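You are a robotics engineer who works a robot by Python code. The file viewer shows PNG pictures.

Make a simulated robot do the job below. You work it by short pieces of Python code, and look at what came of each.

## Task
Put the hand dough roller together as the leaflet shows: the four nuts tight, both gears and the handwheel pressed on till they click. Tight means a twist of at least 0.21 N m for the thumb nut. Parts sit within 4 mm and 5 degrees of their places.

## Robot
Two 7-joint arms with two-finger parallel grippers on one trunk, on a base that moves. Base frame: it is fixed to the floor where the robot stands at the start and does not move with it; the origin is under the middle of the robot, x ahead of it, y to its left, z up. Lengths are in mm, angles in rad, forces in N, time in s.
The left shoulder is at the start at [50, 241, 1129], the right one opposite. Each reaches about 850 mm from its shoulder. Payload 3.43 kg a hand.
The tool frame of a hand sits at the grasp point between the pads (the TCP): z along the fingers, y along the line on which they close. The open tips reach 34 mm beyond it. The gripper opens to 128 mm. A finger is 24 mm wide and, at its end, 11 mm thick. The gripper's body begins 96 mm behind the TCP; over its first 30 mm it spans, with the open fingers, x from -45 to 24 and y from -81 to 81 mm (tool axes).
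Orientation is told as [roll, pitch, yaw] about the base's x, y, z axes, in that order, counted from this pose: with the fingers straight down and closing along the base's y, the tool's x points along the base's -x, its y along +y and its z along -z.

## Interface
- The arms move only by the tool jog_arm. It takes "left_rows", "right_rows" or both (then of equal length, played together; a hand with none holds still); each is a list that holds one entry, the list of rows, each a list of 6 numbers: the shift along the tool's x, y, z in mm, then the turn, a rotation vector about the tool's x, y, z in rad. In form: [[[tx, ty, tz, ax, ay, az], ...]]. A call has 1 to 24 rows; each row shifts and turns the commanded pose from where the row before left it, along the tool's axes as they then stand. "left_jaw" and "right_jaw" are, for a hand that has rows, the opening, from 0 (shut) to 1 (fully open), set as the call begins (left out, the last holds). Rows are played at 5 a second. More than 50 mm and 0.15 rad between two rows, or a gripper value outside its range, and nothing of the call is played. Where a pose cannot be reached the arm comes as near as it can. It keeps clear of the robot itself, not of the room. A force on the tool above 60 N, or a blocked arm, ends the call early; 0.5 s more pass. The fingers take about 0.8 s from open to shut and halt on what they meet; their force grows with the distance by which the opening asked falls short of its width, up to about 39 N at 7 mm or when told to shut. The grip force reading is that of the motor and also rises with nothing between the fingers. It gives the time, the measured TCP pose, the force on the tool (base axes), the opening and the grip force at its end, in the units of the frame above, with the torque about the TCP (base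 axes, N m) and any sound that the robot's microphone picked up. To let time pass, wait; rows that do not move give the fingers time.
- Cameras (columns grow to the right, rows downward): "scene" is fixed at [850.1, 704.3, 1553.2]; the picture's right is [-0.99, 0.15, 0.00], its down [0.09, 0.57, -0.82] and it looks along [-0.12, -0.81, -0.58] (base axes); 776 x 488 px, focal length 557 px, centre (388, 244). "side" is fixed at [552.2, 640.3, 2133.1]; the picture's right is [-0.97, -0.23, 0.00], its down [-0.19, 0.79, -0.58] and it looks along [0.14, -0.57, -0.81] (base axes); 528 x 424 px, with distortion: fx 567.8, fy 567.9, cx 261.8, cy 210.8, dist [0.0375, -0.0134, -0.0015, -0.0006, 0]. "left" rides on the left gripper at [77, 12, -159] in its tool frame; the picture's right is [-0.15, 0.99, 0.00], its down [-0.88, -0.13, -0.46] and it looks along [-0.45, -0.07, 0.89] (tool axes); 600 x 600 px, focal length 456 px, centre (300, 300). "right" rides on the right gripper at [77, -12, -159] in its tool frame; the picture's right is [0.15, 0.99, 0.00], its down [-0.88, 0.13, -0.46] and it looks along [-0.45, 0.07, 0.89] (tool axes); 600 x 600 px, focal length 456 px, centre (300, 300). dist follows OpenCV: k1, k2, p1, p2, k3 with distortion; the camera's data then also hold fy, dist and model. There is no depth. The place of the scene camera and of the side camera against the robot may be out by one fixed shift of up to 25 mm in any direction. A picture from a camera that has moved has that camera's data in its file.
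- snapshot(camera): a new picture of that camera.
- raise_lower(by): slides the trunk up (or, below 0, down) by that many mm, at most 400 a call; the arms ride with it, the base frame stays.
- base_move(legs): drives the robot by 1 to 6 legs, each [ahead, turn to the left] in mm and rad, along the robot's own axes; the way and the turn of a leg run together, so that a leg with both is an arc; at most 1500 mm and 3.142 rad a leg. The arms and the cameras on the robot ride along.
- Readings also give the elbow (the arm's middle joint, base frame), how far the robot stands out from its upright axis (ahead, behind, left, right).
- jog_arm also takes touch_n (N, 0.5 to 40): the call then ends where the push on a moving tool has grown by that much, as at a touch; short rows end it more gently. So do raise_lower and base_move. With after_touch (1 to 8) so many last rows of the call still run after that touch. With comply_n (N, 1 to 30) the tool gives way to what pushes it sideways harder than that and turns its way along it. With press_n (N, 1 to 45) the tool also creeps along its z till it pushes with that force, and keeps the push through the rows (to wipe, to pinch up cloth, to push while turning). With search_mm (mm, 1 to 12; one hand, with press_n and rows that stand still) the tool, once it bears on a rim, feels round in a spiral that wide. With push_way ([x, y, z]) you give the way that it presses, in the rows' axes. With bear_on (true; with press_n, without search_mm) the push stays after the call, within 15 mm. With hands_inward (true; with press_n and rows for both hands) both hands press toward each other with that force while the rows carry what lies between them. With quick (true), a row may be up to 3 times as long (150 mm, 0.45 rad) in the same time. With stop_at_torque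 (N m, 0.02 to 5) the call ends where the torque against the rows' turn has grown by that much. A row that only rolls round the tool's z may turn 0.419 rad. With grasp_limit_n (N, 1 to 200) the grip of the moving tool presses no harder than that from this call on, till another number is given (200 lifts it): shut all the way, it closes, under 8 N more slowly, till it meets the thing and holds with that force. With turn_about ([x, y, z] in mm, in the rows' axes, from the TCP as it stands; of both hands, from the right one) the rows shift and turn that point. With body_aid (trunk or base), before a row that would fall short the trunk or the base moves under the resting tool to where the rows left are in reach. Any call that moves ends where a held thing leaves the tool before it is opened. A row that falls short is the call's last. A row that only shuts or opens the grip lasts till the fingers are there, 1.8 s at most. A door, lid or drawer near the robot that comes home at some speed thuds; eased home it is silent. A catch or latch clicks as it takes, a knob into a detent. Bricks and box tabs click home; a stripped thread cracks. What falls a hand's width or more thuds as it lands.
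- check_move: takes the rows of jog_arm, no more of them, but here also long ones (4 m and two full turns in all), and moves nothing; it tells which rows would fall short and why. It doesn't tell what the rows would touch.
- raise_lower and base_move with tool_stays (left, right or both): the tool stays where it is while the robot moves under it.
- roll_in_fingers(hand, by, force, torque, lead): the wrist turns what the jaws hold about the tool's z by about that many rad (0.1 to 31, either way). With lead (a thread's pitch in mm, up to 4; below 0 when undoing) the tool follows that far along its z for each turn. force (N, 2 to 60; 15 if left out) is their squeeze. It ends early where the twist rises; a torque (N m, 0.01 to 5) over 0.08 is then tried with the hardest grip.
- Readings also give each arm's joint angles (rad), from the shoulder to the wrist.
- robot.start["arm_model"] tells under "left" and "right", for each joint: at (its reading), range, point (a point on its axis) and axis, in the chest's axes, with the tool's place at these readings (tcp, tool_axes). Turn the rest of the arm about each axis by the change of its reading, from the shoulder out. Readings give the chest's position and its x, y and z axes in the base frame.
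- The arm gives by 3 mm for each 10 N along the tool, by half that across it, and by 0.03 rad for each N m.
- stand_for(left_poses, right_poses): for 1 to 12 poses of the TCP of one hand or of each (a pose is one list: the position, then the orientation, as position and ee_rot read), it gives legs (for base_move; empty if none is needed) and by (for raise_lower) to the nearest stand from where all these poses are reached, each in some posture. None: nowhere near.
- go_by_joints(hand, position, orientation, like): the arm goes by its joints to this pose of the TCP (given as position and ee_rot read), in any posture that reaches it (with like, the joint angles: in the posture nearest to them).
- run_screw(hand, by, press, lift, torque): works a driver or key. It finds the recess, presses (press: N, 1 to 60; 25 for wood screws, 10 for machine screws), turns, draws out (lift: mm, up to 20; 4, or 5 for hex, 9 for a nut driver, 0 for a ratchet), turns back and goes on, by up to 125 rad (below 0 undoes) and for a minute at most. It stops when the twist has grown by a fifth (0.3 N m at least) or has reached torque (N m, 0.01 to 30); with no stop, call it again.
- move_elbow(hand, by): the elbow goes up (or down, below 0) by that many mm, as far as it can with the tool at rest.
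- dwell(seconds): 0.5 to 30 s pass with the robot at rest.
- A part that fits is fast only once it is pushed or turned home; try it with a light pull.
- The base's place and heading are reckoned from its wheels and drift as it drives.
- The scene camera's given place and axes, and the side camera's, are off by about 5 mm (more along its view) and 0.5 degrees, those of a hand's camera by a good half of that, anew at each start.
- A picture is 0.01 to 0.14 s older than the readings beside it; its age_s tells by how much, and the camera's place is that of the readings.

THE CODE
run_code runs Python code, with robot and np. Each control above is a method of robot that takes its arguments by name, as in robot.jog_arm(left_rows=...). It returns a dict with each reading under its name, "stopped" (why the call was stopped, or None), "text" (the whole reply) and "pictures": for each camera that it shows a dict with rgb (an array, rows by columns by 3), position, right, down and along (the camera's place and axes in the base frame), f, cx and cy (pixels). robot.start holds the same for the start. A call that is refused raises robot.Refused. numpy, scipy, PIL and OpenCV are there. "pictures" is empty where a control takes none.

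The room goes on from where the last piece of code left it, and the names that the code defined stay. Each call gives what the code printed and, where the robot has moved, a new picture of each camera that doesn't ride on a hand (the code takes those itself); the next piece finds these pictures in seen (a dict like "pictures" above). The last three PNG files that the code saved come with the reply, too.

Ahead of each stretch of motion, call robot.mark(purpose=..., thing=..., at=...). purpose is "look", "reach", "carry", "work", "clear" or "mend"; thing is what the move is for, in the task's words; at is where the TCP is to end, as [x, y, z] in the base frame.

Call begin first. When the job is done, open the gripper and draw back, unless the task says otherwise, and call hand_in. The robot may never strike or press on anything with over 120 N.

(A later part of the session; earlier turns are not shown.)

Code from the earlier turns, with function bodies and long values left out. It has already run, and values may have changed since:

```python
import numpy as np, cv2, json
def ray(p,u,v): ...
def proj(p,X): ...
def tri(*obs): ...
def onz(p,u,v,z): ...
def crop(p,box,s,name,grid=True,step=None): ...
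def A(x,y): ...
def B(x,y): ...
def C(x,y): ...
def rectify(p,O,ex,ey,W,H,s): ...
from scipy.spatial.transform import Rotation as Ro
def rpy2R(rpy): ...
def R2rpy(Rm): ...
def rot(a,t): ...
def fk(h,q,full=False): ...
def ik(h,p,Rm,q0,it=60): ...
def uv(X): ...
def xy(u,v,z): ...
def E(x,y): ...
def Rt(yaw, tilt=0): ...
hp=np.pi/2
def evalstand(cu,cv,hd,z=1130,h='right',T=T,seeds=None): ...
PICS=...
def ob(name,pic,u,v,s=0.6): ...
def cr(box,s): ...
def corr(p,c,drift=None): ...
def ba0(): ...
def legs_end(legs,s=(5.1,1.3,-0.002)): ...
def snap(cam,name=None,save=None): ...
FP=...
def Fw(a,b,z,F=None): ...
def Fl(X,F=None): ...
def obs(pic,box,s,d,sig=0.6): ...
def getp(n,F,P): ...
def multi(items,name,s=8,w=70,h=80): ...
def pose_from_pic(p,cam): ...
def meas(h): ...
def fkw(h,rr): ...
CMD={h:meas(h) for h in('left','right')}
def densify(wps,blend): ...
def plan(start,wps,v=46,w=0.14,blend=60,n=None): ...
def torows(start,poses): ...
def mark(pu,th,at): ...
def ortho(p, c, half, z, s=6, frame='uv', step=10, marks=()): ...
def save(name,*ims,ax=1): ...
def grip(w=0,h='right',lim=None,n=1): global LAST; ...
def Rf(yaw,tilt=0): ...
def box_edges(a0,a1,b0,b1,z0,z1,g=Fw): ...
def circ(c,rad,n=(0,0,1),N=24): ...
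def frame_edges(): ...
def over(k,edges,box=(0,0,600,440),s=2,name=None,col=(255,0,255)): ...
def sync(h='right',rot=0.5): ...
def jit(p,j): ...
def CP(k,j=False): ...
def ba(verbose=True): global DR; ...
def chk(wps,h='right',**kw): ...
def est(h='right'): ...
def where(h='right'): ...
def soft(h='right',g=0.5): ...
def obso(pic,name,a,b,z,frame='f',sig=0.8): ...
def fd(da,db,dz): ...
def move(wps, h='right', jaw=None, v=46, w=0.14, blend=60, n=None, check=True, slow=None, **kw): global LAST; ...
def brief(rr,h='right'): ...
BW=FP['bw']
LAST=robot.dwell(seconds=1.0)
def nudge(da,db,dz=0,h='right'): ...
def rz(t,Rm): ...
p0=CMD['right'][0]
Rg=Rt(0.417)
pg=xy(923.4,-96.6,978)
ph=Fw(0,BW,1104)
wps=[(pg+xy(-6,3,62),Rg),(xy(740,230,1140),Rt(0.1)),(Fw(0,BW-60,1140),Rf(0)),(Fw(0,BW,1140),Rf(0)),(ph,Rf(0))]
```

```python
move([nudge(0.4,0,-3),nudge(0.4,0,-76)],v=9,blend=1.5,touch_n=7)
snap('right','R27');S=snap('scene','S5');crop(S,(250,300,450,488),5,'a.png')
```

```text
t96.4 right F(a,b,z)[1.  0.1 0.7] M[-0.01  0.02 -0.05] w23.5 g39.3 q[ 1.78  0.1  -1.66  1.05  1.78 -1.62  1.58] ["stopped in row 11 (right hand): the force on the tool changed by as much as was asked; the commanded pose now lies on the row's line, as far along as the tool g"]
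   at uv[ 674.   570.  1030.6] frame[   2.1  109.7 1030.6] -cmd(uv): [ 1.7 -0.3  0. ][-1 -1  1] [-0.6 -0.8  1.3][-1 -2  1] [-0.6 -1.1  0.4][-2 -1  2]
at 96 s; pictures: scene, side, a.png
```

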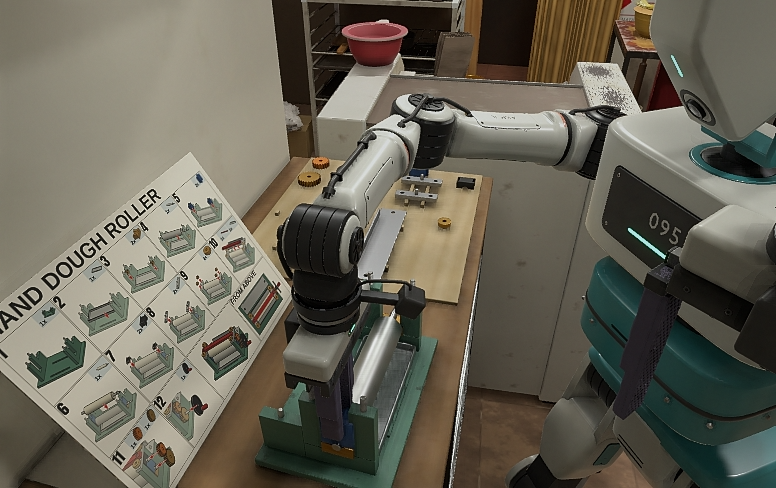

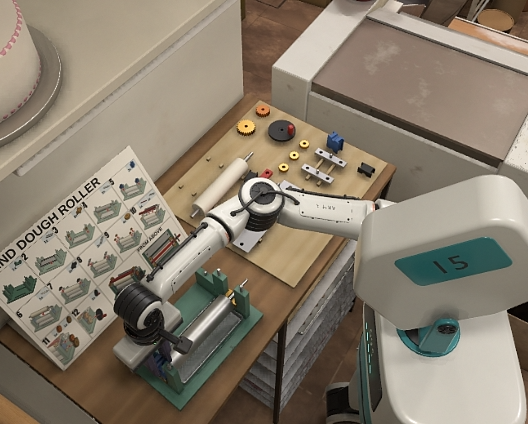

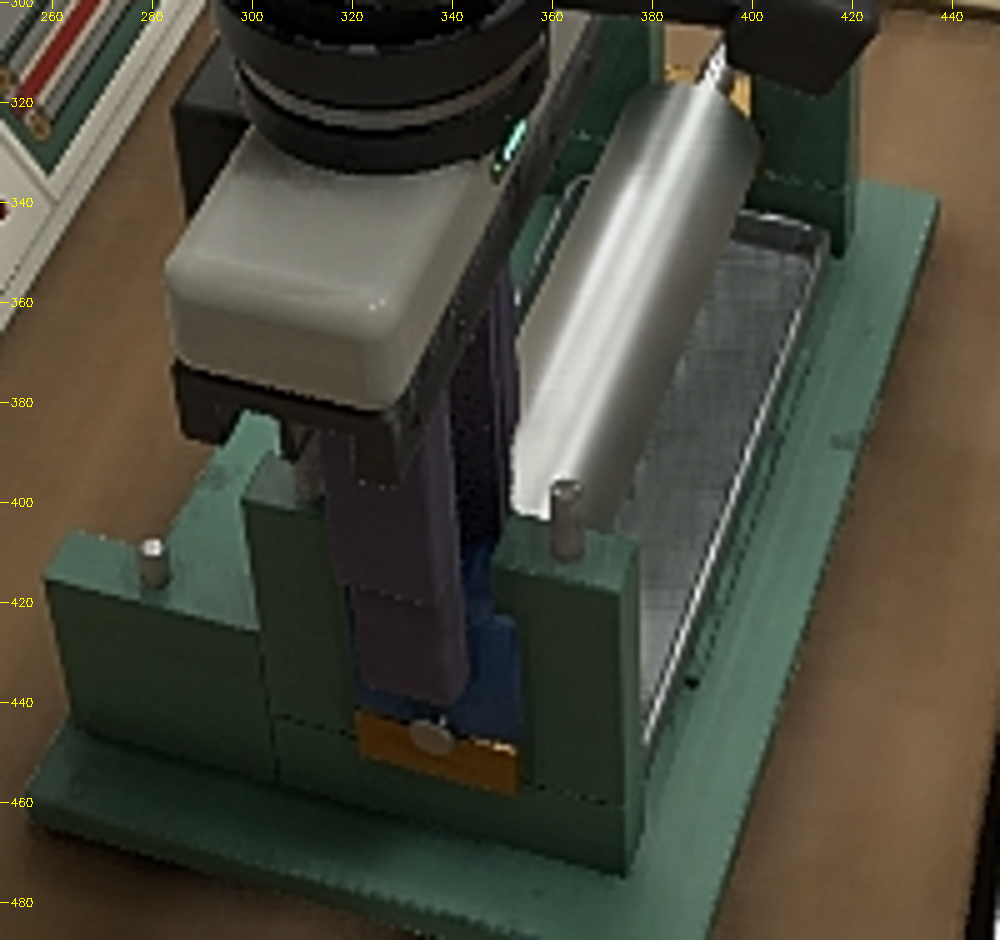

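```python
soft(g=0.4)
mark('clear','blue block 1',Fw(0,BW,1110))
grip(38)
p0=CMD['right'][0]
Rg=Rt(-0.238);ph=xy(733.6,-217,1015)
mark('reach','blue block 2',xy(733.6,-217,978))
wps=[(p0+[0,0,90],CMD['right'][1]),(xy(690,270,1112),Rt(-0.1)),(xy(730,20,1070),Rt(-0.2)),(ph+[0,0,35],Rg),(ph,Rg)]
move(wps,blend=[25,60,90,30])
snap('right','R28','b.png');save('a.png',ortho('R28',(733,-205),(50,60),960,10))
```

```text
t97.2 right F(a,b,z)[-0.3  0.3  0.2] M[0.01 0.02 0.  ] w38.5 g0.0 q[ 1.78  0.1  -1.66  1.06  1.78 -1.62  1.59] []
t102.1 right F(a,b,z)[0.3 0.1 0.2] M[-0.01  0.    0.02] w38.5 g0.0 q[ 1.35  2.06 -1.31  1.44  1.67 -1.65  0.22] []
   at uv[ 733.5 -216.6 1011.3] frame[  99.4 -673.1 1011.3] -cmd(uv): [-0.1  0.4 -3.7][2 2 0] [ 0.3 -0.  -1.5][2 0 1] [ 1.   0.2 -2.6][2 1 1]
at 102 s; pictures: scene, side, b.png, a.png
```

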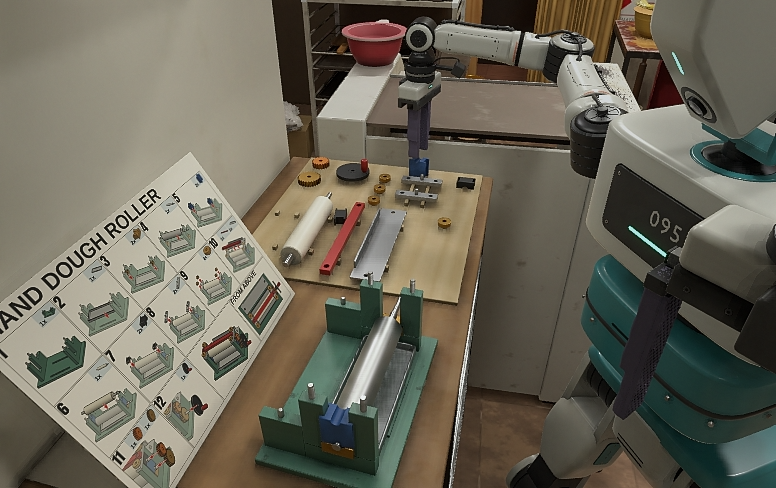

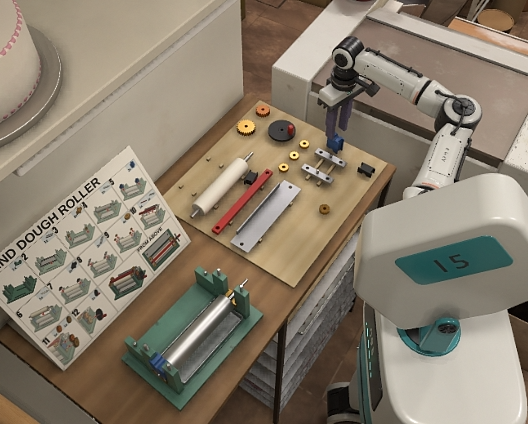

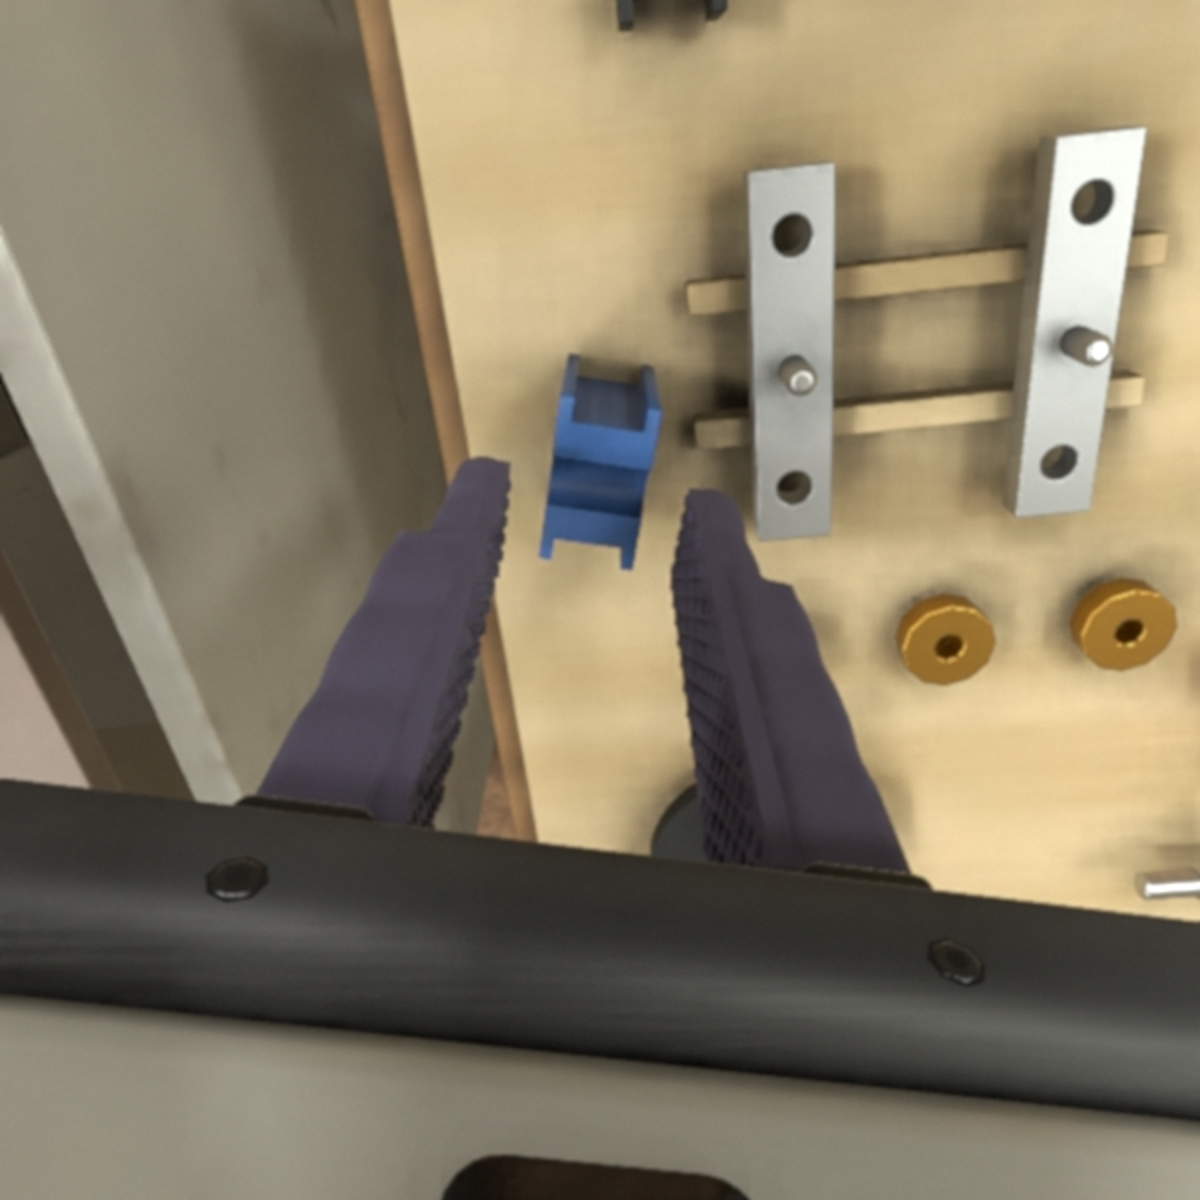

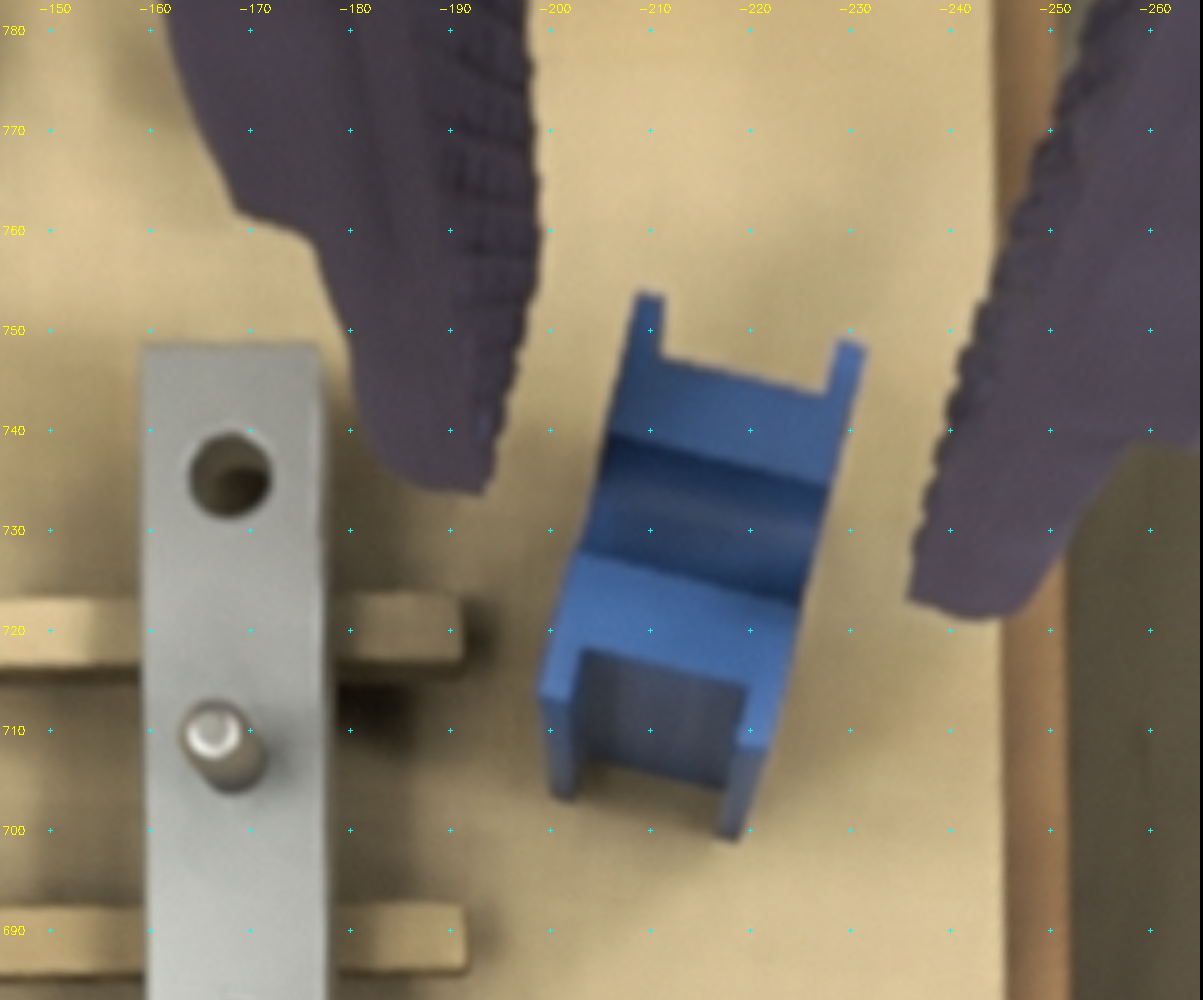

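```python
obs('R28',(0,0),2,{'capA2':(792,234),'capA1':(794,487),'capB2':(1093,201),'capB1':(1059,462),'nut2':(948,647),'nut3':(1129,630)},0.7)
soft(g=0.7)
Rg=Rt(-0.243);pg=xy(731.2,-215.3,979)
move([(pg+[0,0,22],Rg),(pg,Rg)],v=11,blend=8)
grip(0);where();snap('right','R29')
soft(g=0.4)
ph=Fw(0,-BW,1104)
mark('carry','blue block 2',Fw(0,-BW,1032))
wps=[(pg+xy(0,0,80),Rg),(xy(730,80,1105),Rt(-0.1)),(Fw(0,-BW-60,1140),Rf(0)),(Fw(0,-BW,1140),Rf(0)),(ph,Rf(0))]
move(wps,blend=[35,80,40,14],slow=(14,7))
snap('right','R30')
save('a.png',ortho('R29',(731,-215),(40,40),960,10),ortho('R30',(-5,-BW),(55,35),FP['zp'],10,'f'));print(Fl(CP('R30')['position']))
```

```text
t103.4 right F(a,b,z)[-0.  -0.2  0.5] M[ 0.   -0.01  0.02] w38.5 g0.0 q[ 1.36  2.08 -1.42  1.48  1.68 -1.54  0.24] []
   at uv[ 732.3 -214.4  979.6] frame[  98.  -671.   979.6] -cmd(uv): [1.1 0.9 0.6][2 1 6] [-0.5  0.7  0.3][2 0 6] [0.2 0.7 0.5][2 0 5]
t104.2 right F(a,b,z)[ 0.9 -0.6 -0.8] M[0.   0.   0.01] w23.4 g39.5 q[ 1.36  2.08 -1.42  1.48  1.68 -1.54  0.24] []
   at uv[ 730.9 -213.6  979.6] frame[  96.6 -670.2  979.6] -cmd(uv): [-0.3  1.7  0.6][ 2  1 -4] [-0.5  0.8  0.2][ 3  0 -3] [0.7 1.2 0.5][ 3 -2 -3]
t108.4 right F(a,b,z)[-0.4  1.4 -0.7] M[-0.02  0.02 -0.01] w23.4 g38.8 q[-0.73  2.45  1.    1.86  2.17 -1.45  1.58] []
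   at uv[ 660.3  351.3 1105.3] frame[  -1.1 -109.4 1105.3] -cmd(uv): [-1.1  0.6  1.3][-2  0  1] [-0.9  1.2  0.3][-4 -1  1] [-0.3  0.5  2.6][-1 -2  1]
[ -80.33731148 -117.22686552 1262.82207707]
at 108 s; pictures: scene, side, a.png
```

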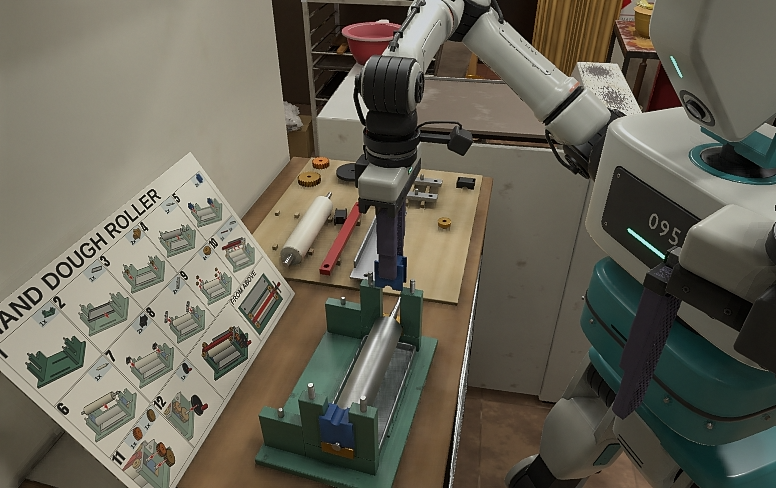

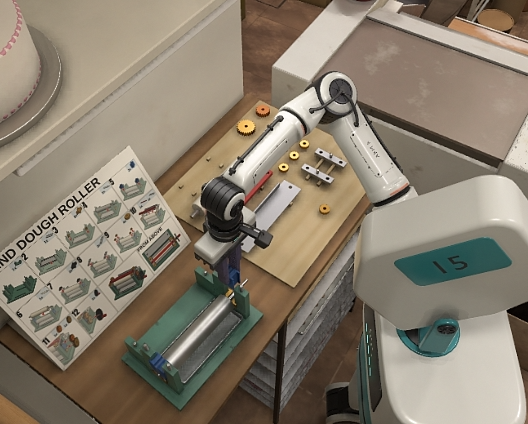

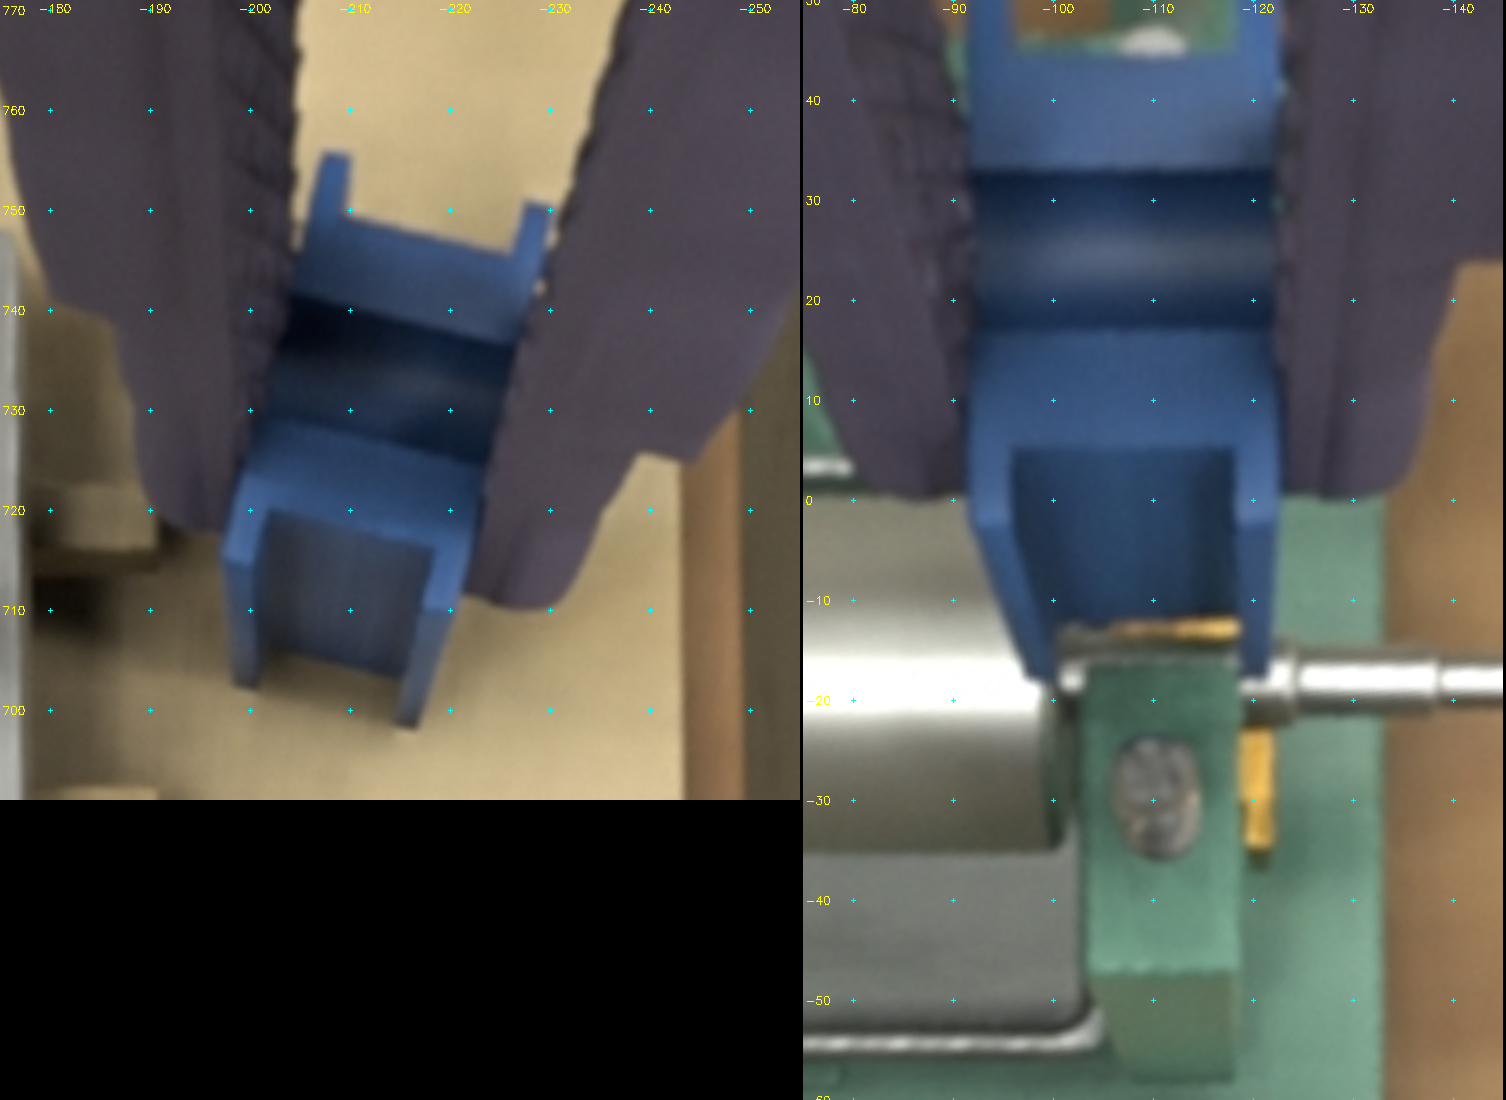

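```python
move([nudge(-2.3,-1.1,-2.5),nudge(-2.3,-1.1,-78)],v=9,blend=1.2,touch_n=7)
snap('right','R31');S=snap('scene','S6');crop(S,(300,230,460,400),6,'a.png')
```

```text
t112.3 right F(a,b,z)[3.3 0.7 0.7] M[ 0.08 -0.03  0.  ] w23.4 g38.9 q[-0.81  2.44  0.91  1.96  2.05 -1.27  1.63] ["stopped in row 11 (right hand): the force on the tool changed by as much as was asked; the commanded pose now lies on the row's line, as far along as the tool g"]
   at uv[ 658.2  350.7 1031.9] frame[  -3.1 -110.1 1031.9] -cmd(uv): [-0.8  1.   0. ][-1 -3  0] [1.3 1.  1.8][-3 -3  1] [ 1.4 -0.4  2.7][-2 -5  1]
at 112 s; pictures: scene, side, a.png
```

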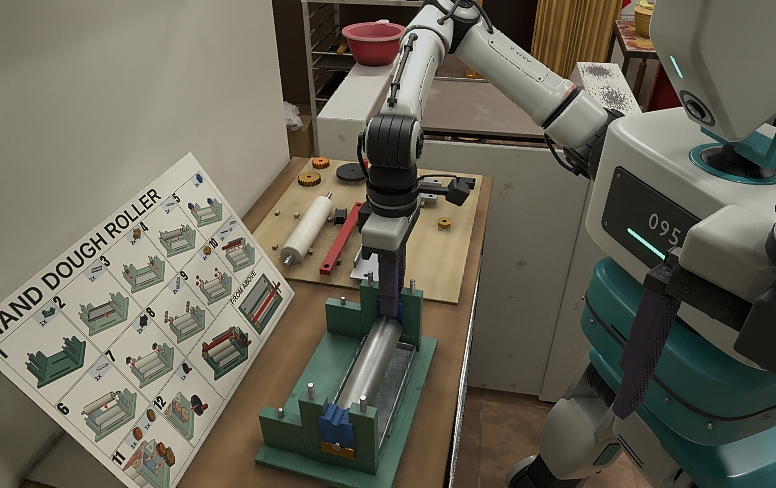

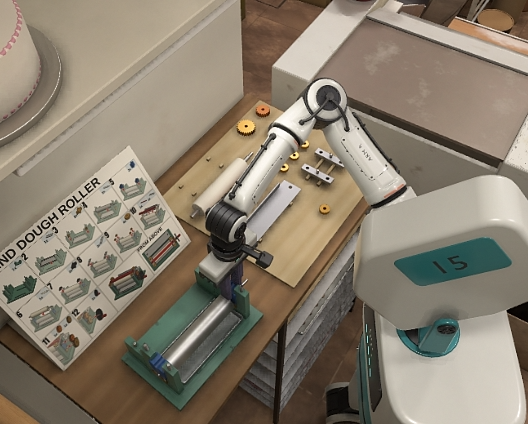

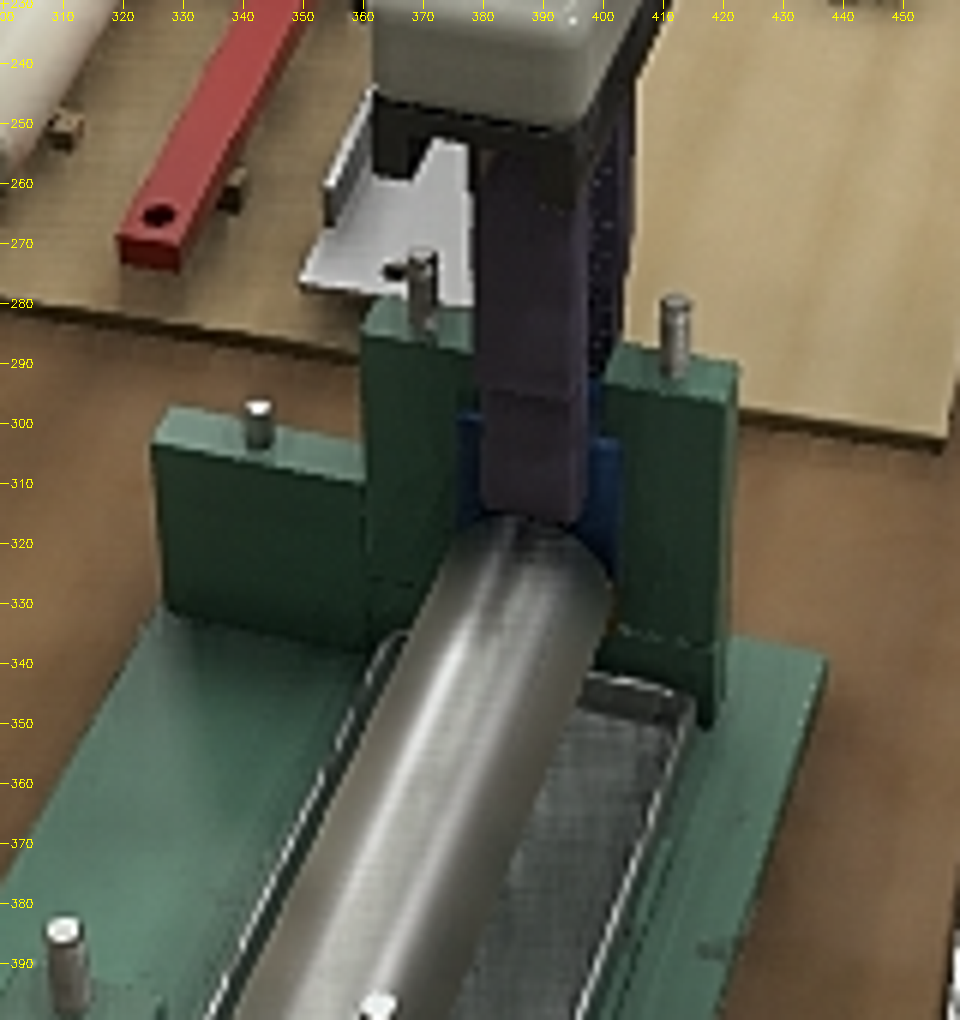

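```python
soft(g=0.5)
mark('clear','blue block 2',Fw(0,-BW,1110))
grip(38)
p0=CMD['right'][0]
Rg=Rt(hp+0.012);ph=xy(897,97.5,1012)
wps=[(p0+[0,0,85],CMD['right'][1]),(xy(770,200,1105),Rt(0.7)),(ph+[0,0,35],Rg),(ph,Rg)]
chk(wps,blend=[25,60,30])
def rawchk(wps,h='right'):
    t=robot.check_move(**{h+'_rows':[torows(CMD[h],wps)]})['text'];print(t);return 'short' not in t
rawchk(wps+[(xy(897,97,961),Rg),(xy(890,97,1035),Rg),(xy(760,150,1122),Rf(hp)),(Fw(0,-120,1122),Rf(hp)),(Fw(0,0,1122),Rf(hp)),(Fw(0,0,1035),Rf(hp))])
Rb=Ro.from_matrix(np.array(LAST['chest axes']).T).as_matrix();cpos=np.array(LAST['chest position'])
def myik(p,Rm,q0,h='right'): return ik(h,Rb.T@(p-cpos),Rb.T@Rm,q0)
qa=myik(p0+[0,0,85],CMD['right'][1],LAST['right_joint angles'])[0];qb=myik(ph,Rg,[1.7,1.3,-1.6,1.3,1.6,-1.6,-1])[0];print(qa.round(2),qb.round(2))
for t in np.linspace(0,1,9):
    pp,RR=fk('right',qa+t*(qb-qa));print(uv(cpos+Rb@pp).round(),(Rb@RR)[:,2].round(2))
```

```text
t112.8 right F(a,b,z)[-0.2 -0.3 -0.1] M[-0.    0.01  0.01] w37.9 g0.2 q[-0.81  2.44  0.91  1.96  2.05 -1.27  1.64] []
17 every row is in reach
right hand would fall short: row 9, 10 (row 9: joint 2 at its end (1 is at the shoulder); short by 45.0 mm and 0.0 rad; another posture of the arm reaches the last pose; with body_aid the robot looks for a place from which the rows are in reach)
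[-0.74  2.43  1.06  1.85  2.17 -1.5   1.59] [ 1.8   1.23 -1.69  1.26  1.62 -1.68 -0.96]
[ 659.  350. 1117.] [ 0. -0. -1.]
[ 753.  255. 1159.] [ 0.14 -0.04 -0.99]
[ 804.  146. 1177.] [ 0.2  -0.04 -0.98]
[ 824.   57. 1154.] [ 0.21  0.02 -0.98]
[ 832.   10. 1102.] [ 0.19  0.12 -0.98]
[ 839.   10. 1044.] [ 0.13  0.2  -0.97]
[ 851.   41. 1002.] [ 0.07  0.23 -0.97]
[870.  77. 989.] [ 0.01  0.16 -0.99]
[ 897.   98. 1012.] [-0.  0. -1.]
at 113 s; pictures: scene, side
```

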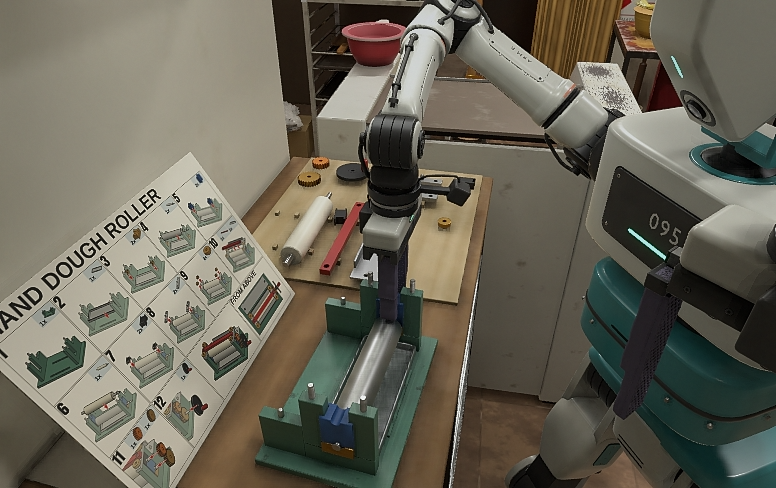

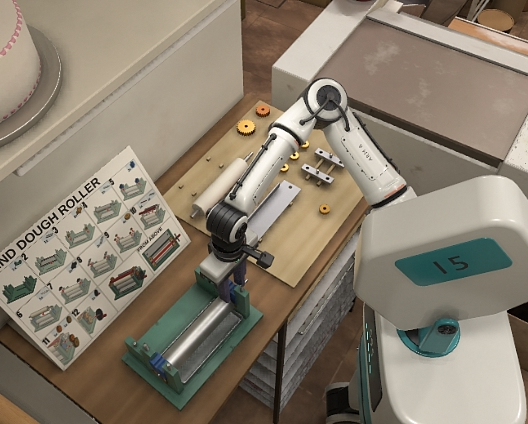

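```python
move([(p0+[0,0,85],CMD['right'][1])])
mark('reach','white roller',xy(897,97.5,961))
def gbj(p,Rm,like,h='right'):
    global LAST
    LAST=robot.go_by_joints(hand=h,position=[float(x) for x in p],orientation=[float(x) for x in R2rpy(Rm)],like=[float(x) for x in like]);brief(LAST,h);CMD[h]=(np.array(p),Rm);where(h)
ph=xy(897,97.5,1055)
gbj(ph,Rg,myik(ph,Rg,qb)[0])
snap('right','R32','b.png')
save('a.png',ortho('R32',(880,90),(60,130),940,5,step=10))
```

```text
t114.0 right F(a,b,z)[-0.1  0.2 -0.5] M[0.02 0.03 0.01] w37.9 g0.0 q[-0.68  2.46  0.97  1.84  2.21 -1.46  1.55] []
   at uv[ 658.9  347.7 1119.2] frame[  -2.3 -113.  1119.2] -cmd(uv): [-0.2 -2.4  1.8][-1 -2  0] [-1.  -2.1  2.3][-2 -2  1] [ 0.9 -2.7  3.1][-1 -1  2]
t119.4 right F(a,b,z)[ 0.3 -0.3 -0.3] M[ 0.02 -0.    0.03] w37.9 g0.0 q[ 1.89  1.19 -1.69  1.21  1.62 -1.78 -0.98] []
   at uv[ 898.1   98.8 1053.5] frame[ 248.6 -350.1 1053.5] -cmd(uv): [ 1.1  1.3 -1.5][-2  0 -1] [ 1.2  2.5 -0.7][-1  4 -3] [ 0.2 -0.3  0.2][-3  5 -2]
at 119 s; pictures: scene, side, b.png, a.png
```

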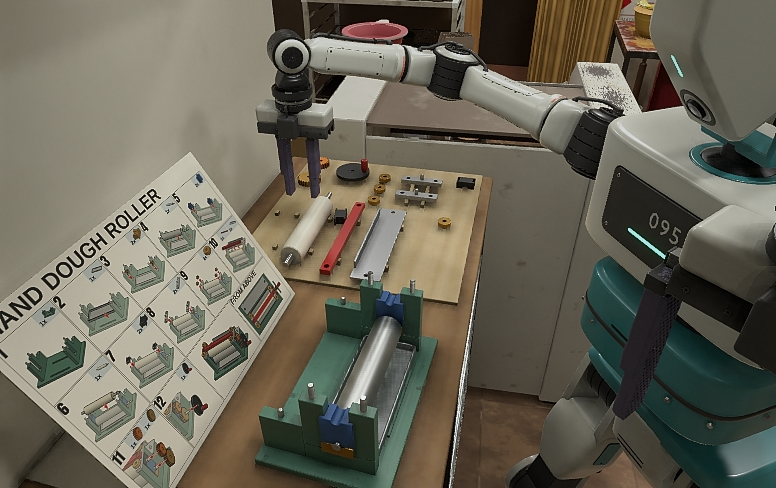

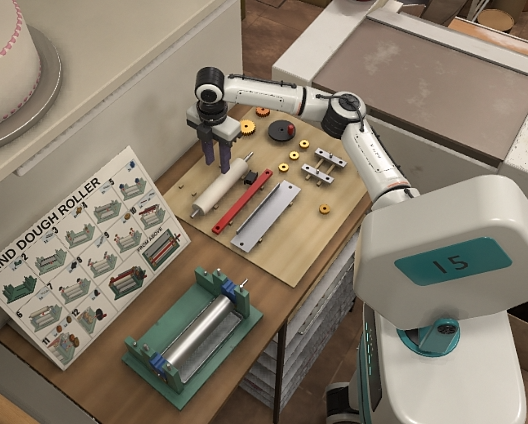

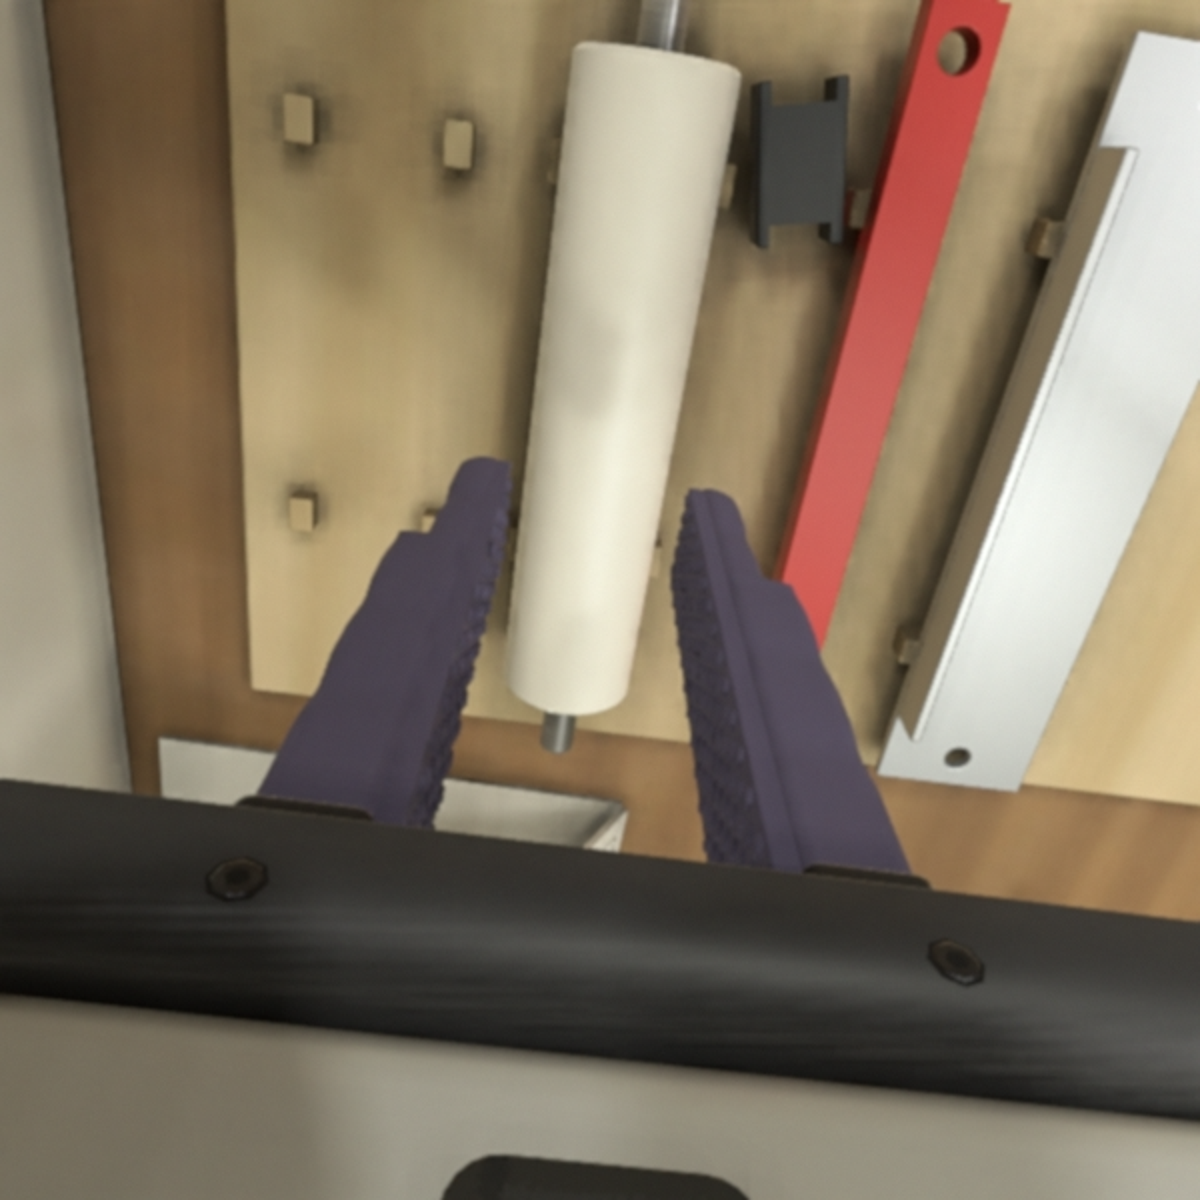

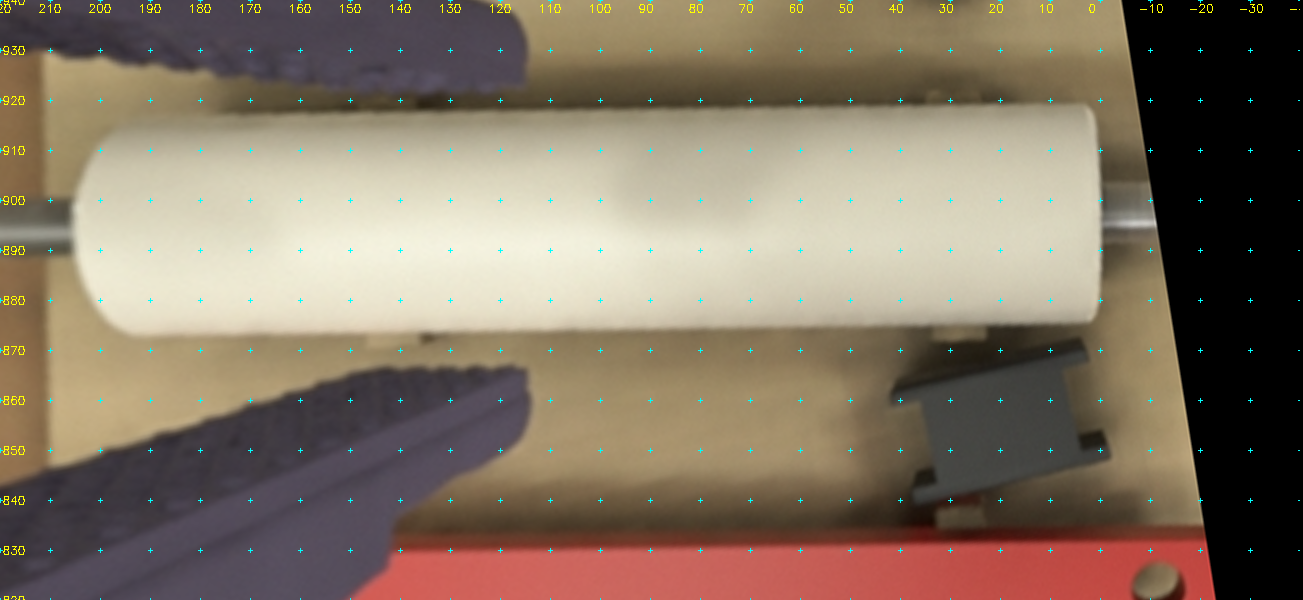

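```python
obs('R32',(0,0),2,{'red1':(959,51),'plate2':(958,757)},0.7)
soft(g=0.7)
Rg=Rt(hp+0.013);pg=xy(896.3,96.5,961)
move([(pg+[0,0,50],Rg),(pg,Rg)],v=16,blend=15,jaw=60)
grip(0);pgm=where()[0];snap('right','R33')
soft(g=0.5)
ph=Fw(0,0,1075)
mark('carry','white roller',Fw(0,0,1038))
wps=[(xy(893,97,1040),Rg),(xy(760,150,1122),Rf(hp)),(Fw(0,-120,1122),Rf(hp)),(Fw(0,0,1122),Rf(hp)),(ph,Rf(hp))]
move(wps,blend=[35,70,60,22],slow=(16,8),v=42)
snap('right','R34')
save('a.png',ortho('R34',(0,-10),(50,110),meas('right')[0][2]-21,6,'f'),ortho('R34',(-20,-10),(35,110),FP['zp'],6,'f'),ax=0)
```

```text
t121.3 right F(a,b,z)[ 0.   0.1 -0.4] M[0.   0.02 0.03] w60.4 g0.0 q[ 1.69  1.24 -1.71  1.28  1.61 -1.56 -0.96] []
   at uv[895.7  96.1 959.7] frame[ 246.4 -353.   959.7] -cmd(uv): [-0.6 -0.4 -1.3][-3  3 -3] [-0.3 -1.4 -0.1][-1  4 -4] [ 0.1 -1.7  0.7][-2  3 -5]
t122.5 right F(a,b,z)[-3.2 -0.5  0. ] M[ 0.03  0.08 -0.01] w43.7 g39.4 q[ 1.69  1.24 -1.7   1.28  1.61 -1.57 -0.96] []
   at uv[897.5  95.9 961.2] frame[ 248.1 -353.1  961.2] -cmd(uv): [ 1.2 -0.6  0.2][-2  2 -2] [-0.4 -0.4  0.5][ 0  5 -4] [-0.7 -1.5  1.5][-2  5 -4]
t126.6 right F(a,b,z)[ 0.   1.1 -5.2] M[-0.03  0.01  0.03] w43.7 g38.8 q[ 1.89  0.46 -1.63  1.54  1.86 -1.67  0.15] []
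   at uv[ 665.9  461.1 1076.2] frame[  -0.7    0.6 1076.2] -cmd(uv): [-0.7  0.6  1.2][-2  1  0] [-0.8 -1.   0.5][ 0  2 -1] [-0.5 -0.3 -0. ][-1  1 -2]
at 127 s; pictures: scene, side, a.png
```

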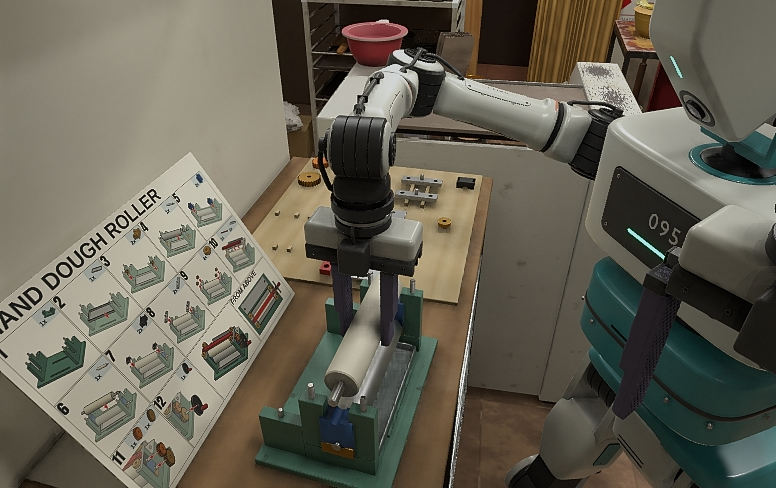

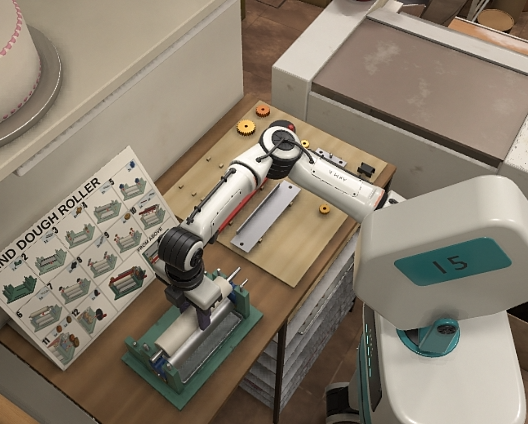

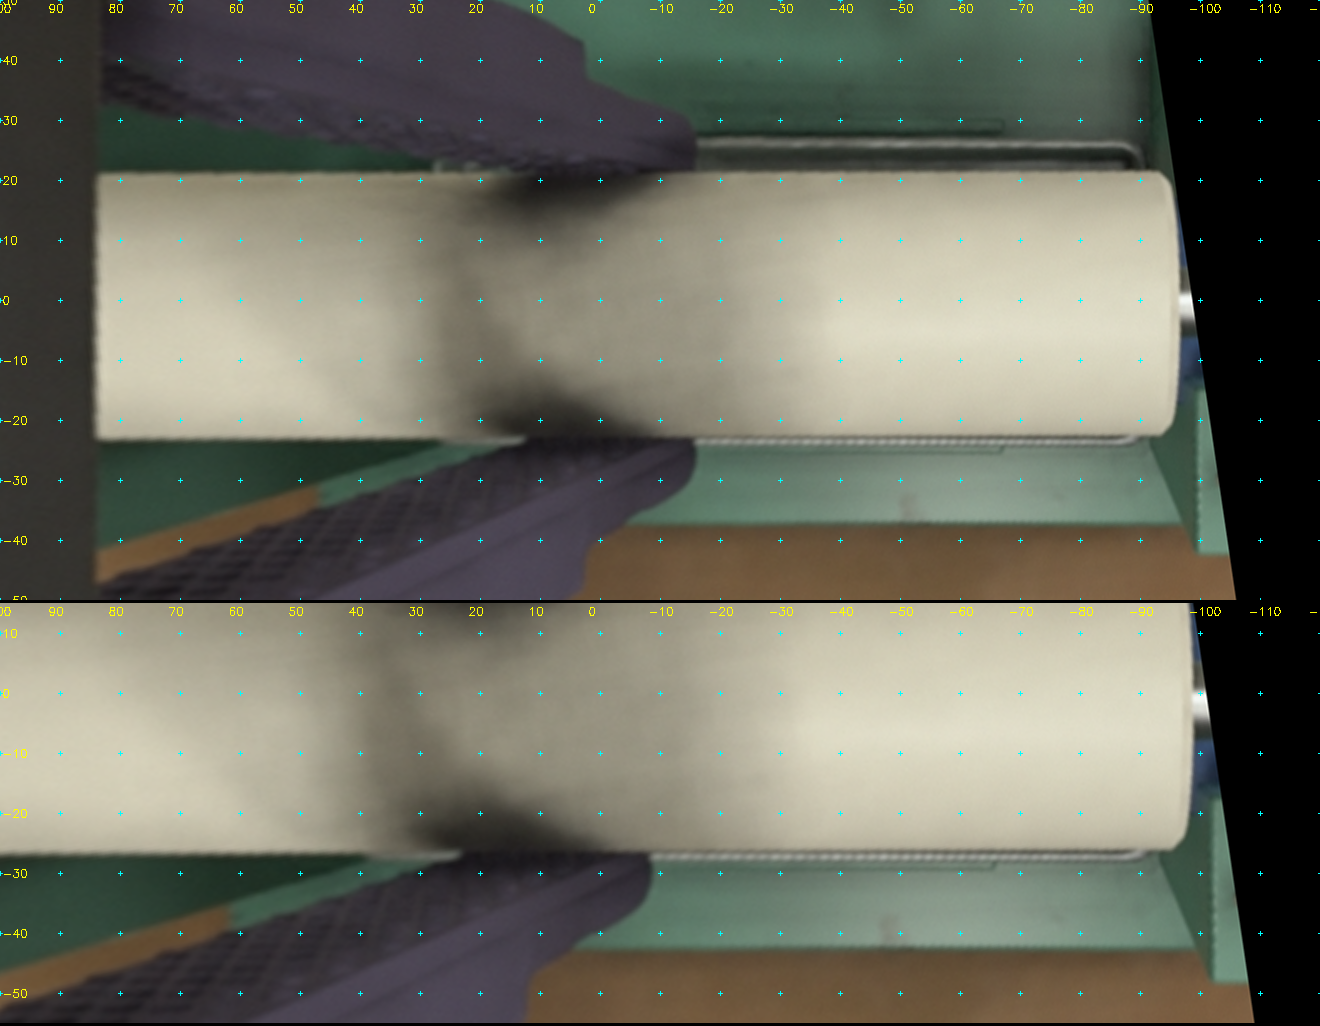

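```python
move([nudge(-0.8,0,-8),nudge(-0.8,0,-46)],v=6,blend=3,touch_n=7)
snap('right','R35');S=snap('scene','S7');crop(S,(250,260,450,488),5,'a.png')
```

```text
t129.1 right F(a,b,z)[-0.6 -0.8 -2. ] M[0.02 0.01 0.02] w43.7 g39.0 q[ 1.84  0.48 -1.66  1.58  1.81 -1.6   0.16] ["stopped in row 10 (right hand): the force on the tool changed by as much as was asked; the commanded pose now lies on the row's line, as far along as the tool g"]
   at uv[ 665.9  460.4 1038.7] frame[  -0.7   -0.1 1038.7] -cmd(uv): [ 0.1 -0.1  0. ][-2  1 -2] [ 1.5 -0.8  0.7][ 0  2 -1] [ 0.7 -2.7 -0.2][-4  1  0]
at 129 s; pictures: scene, side, a.png
```

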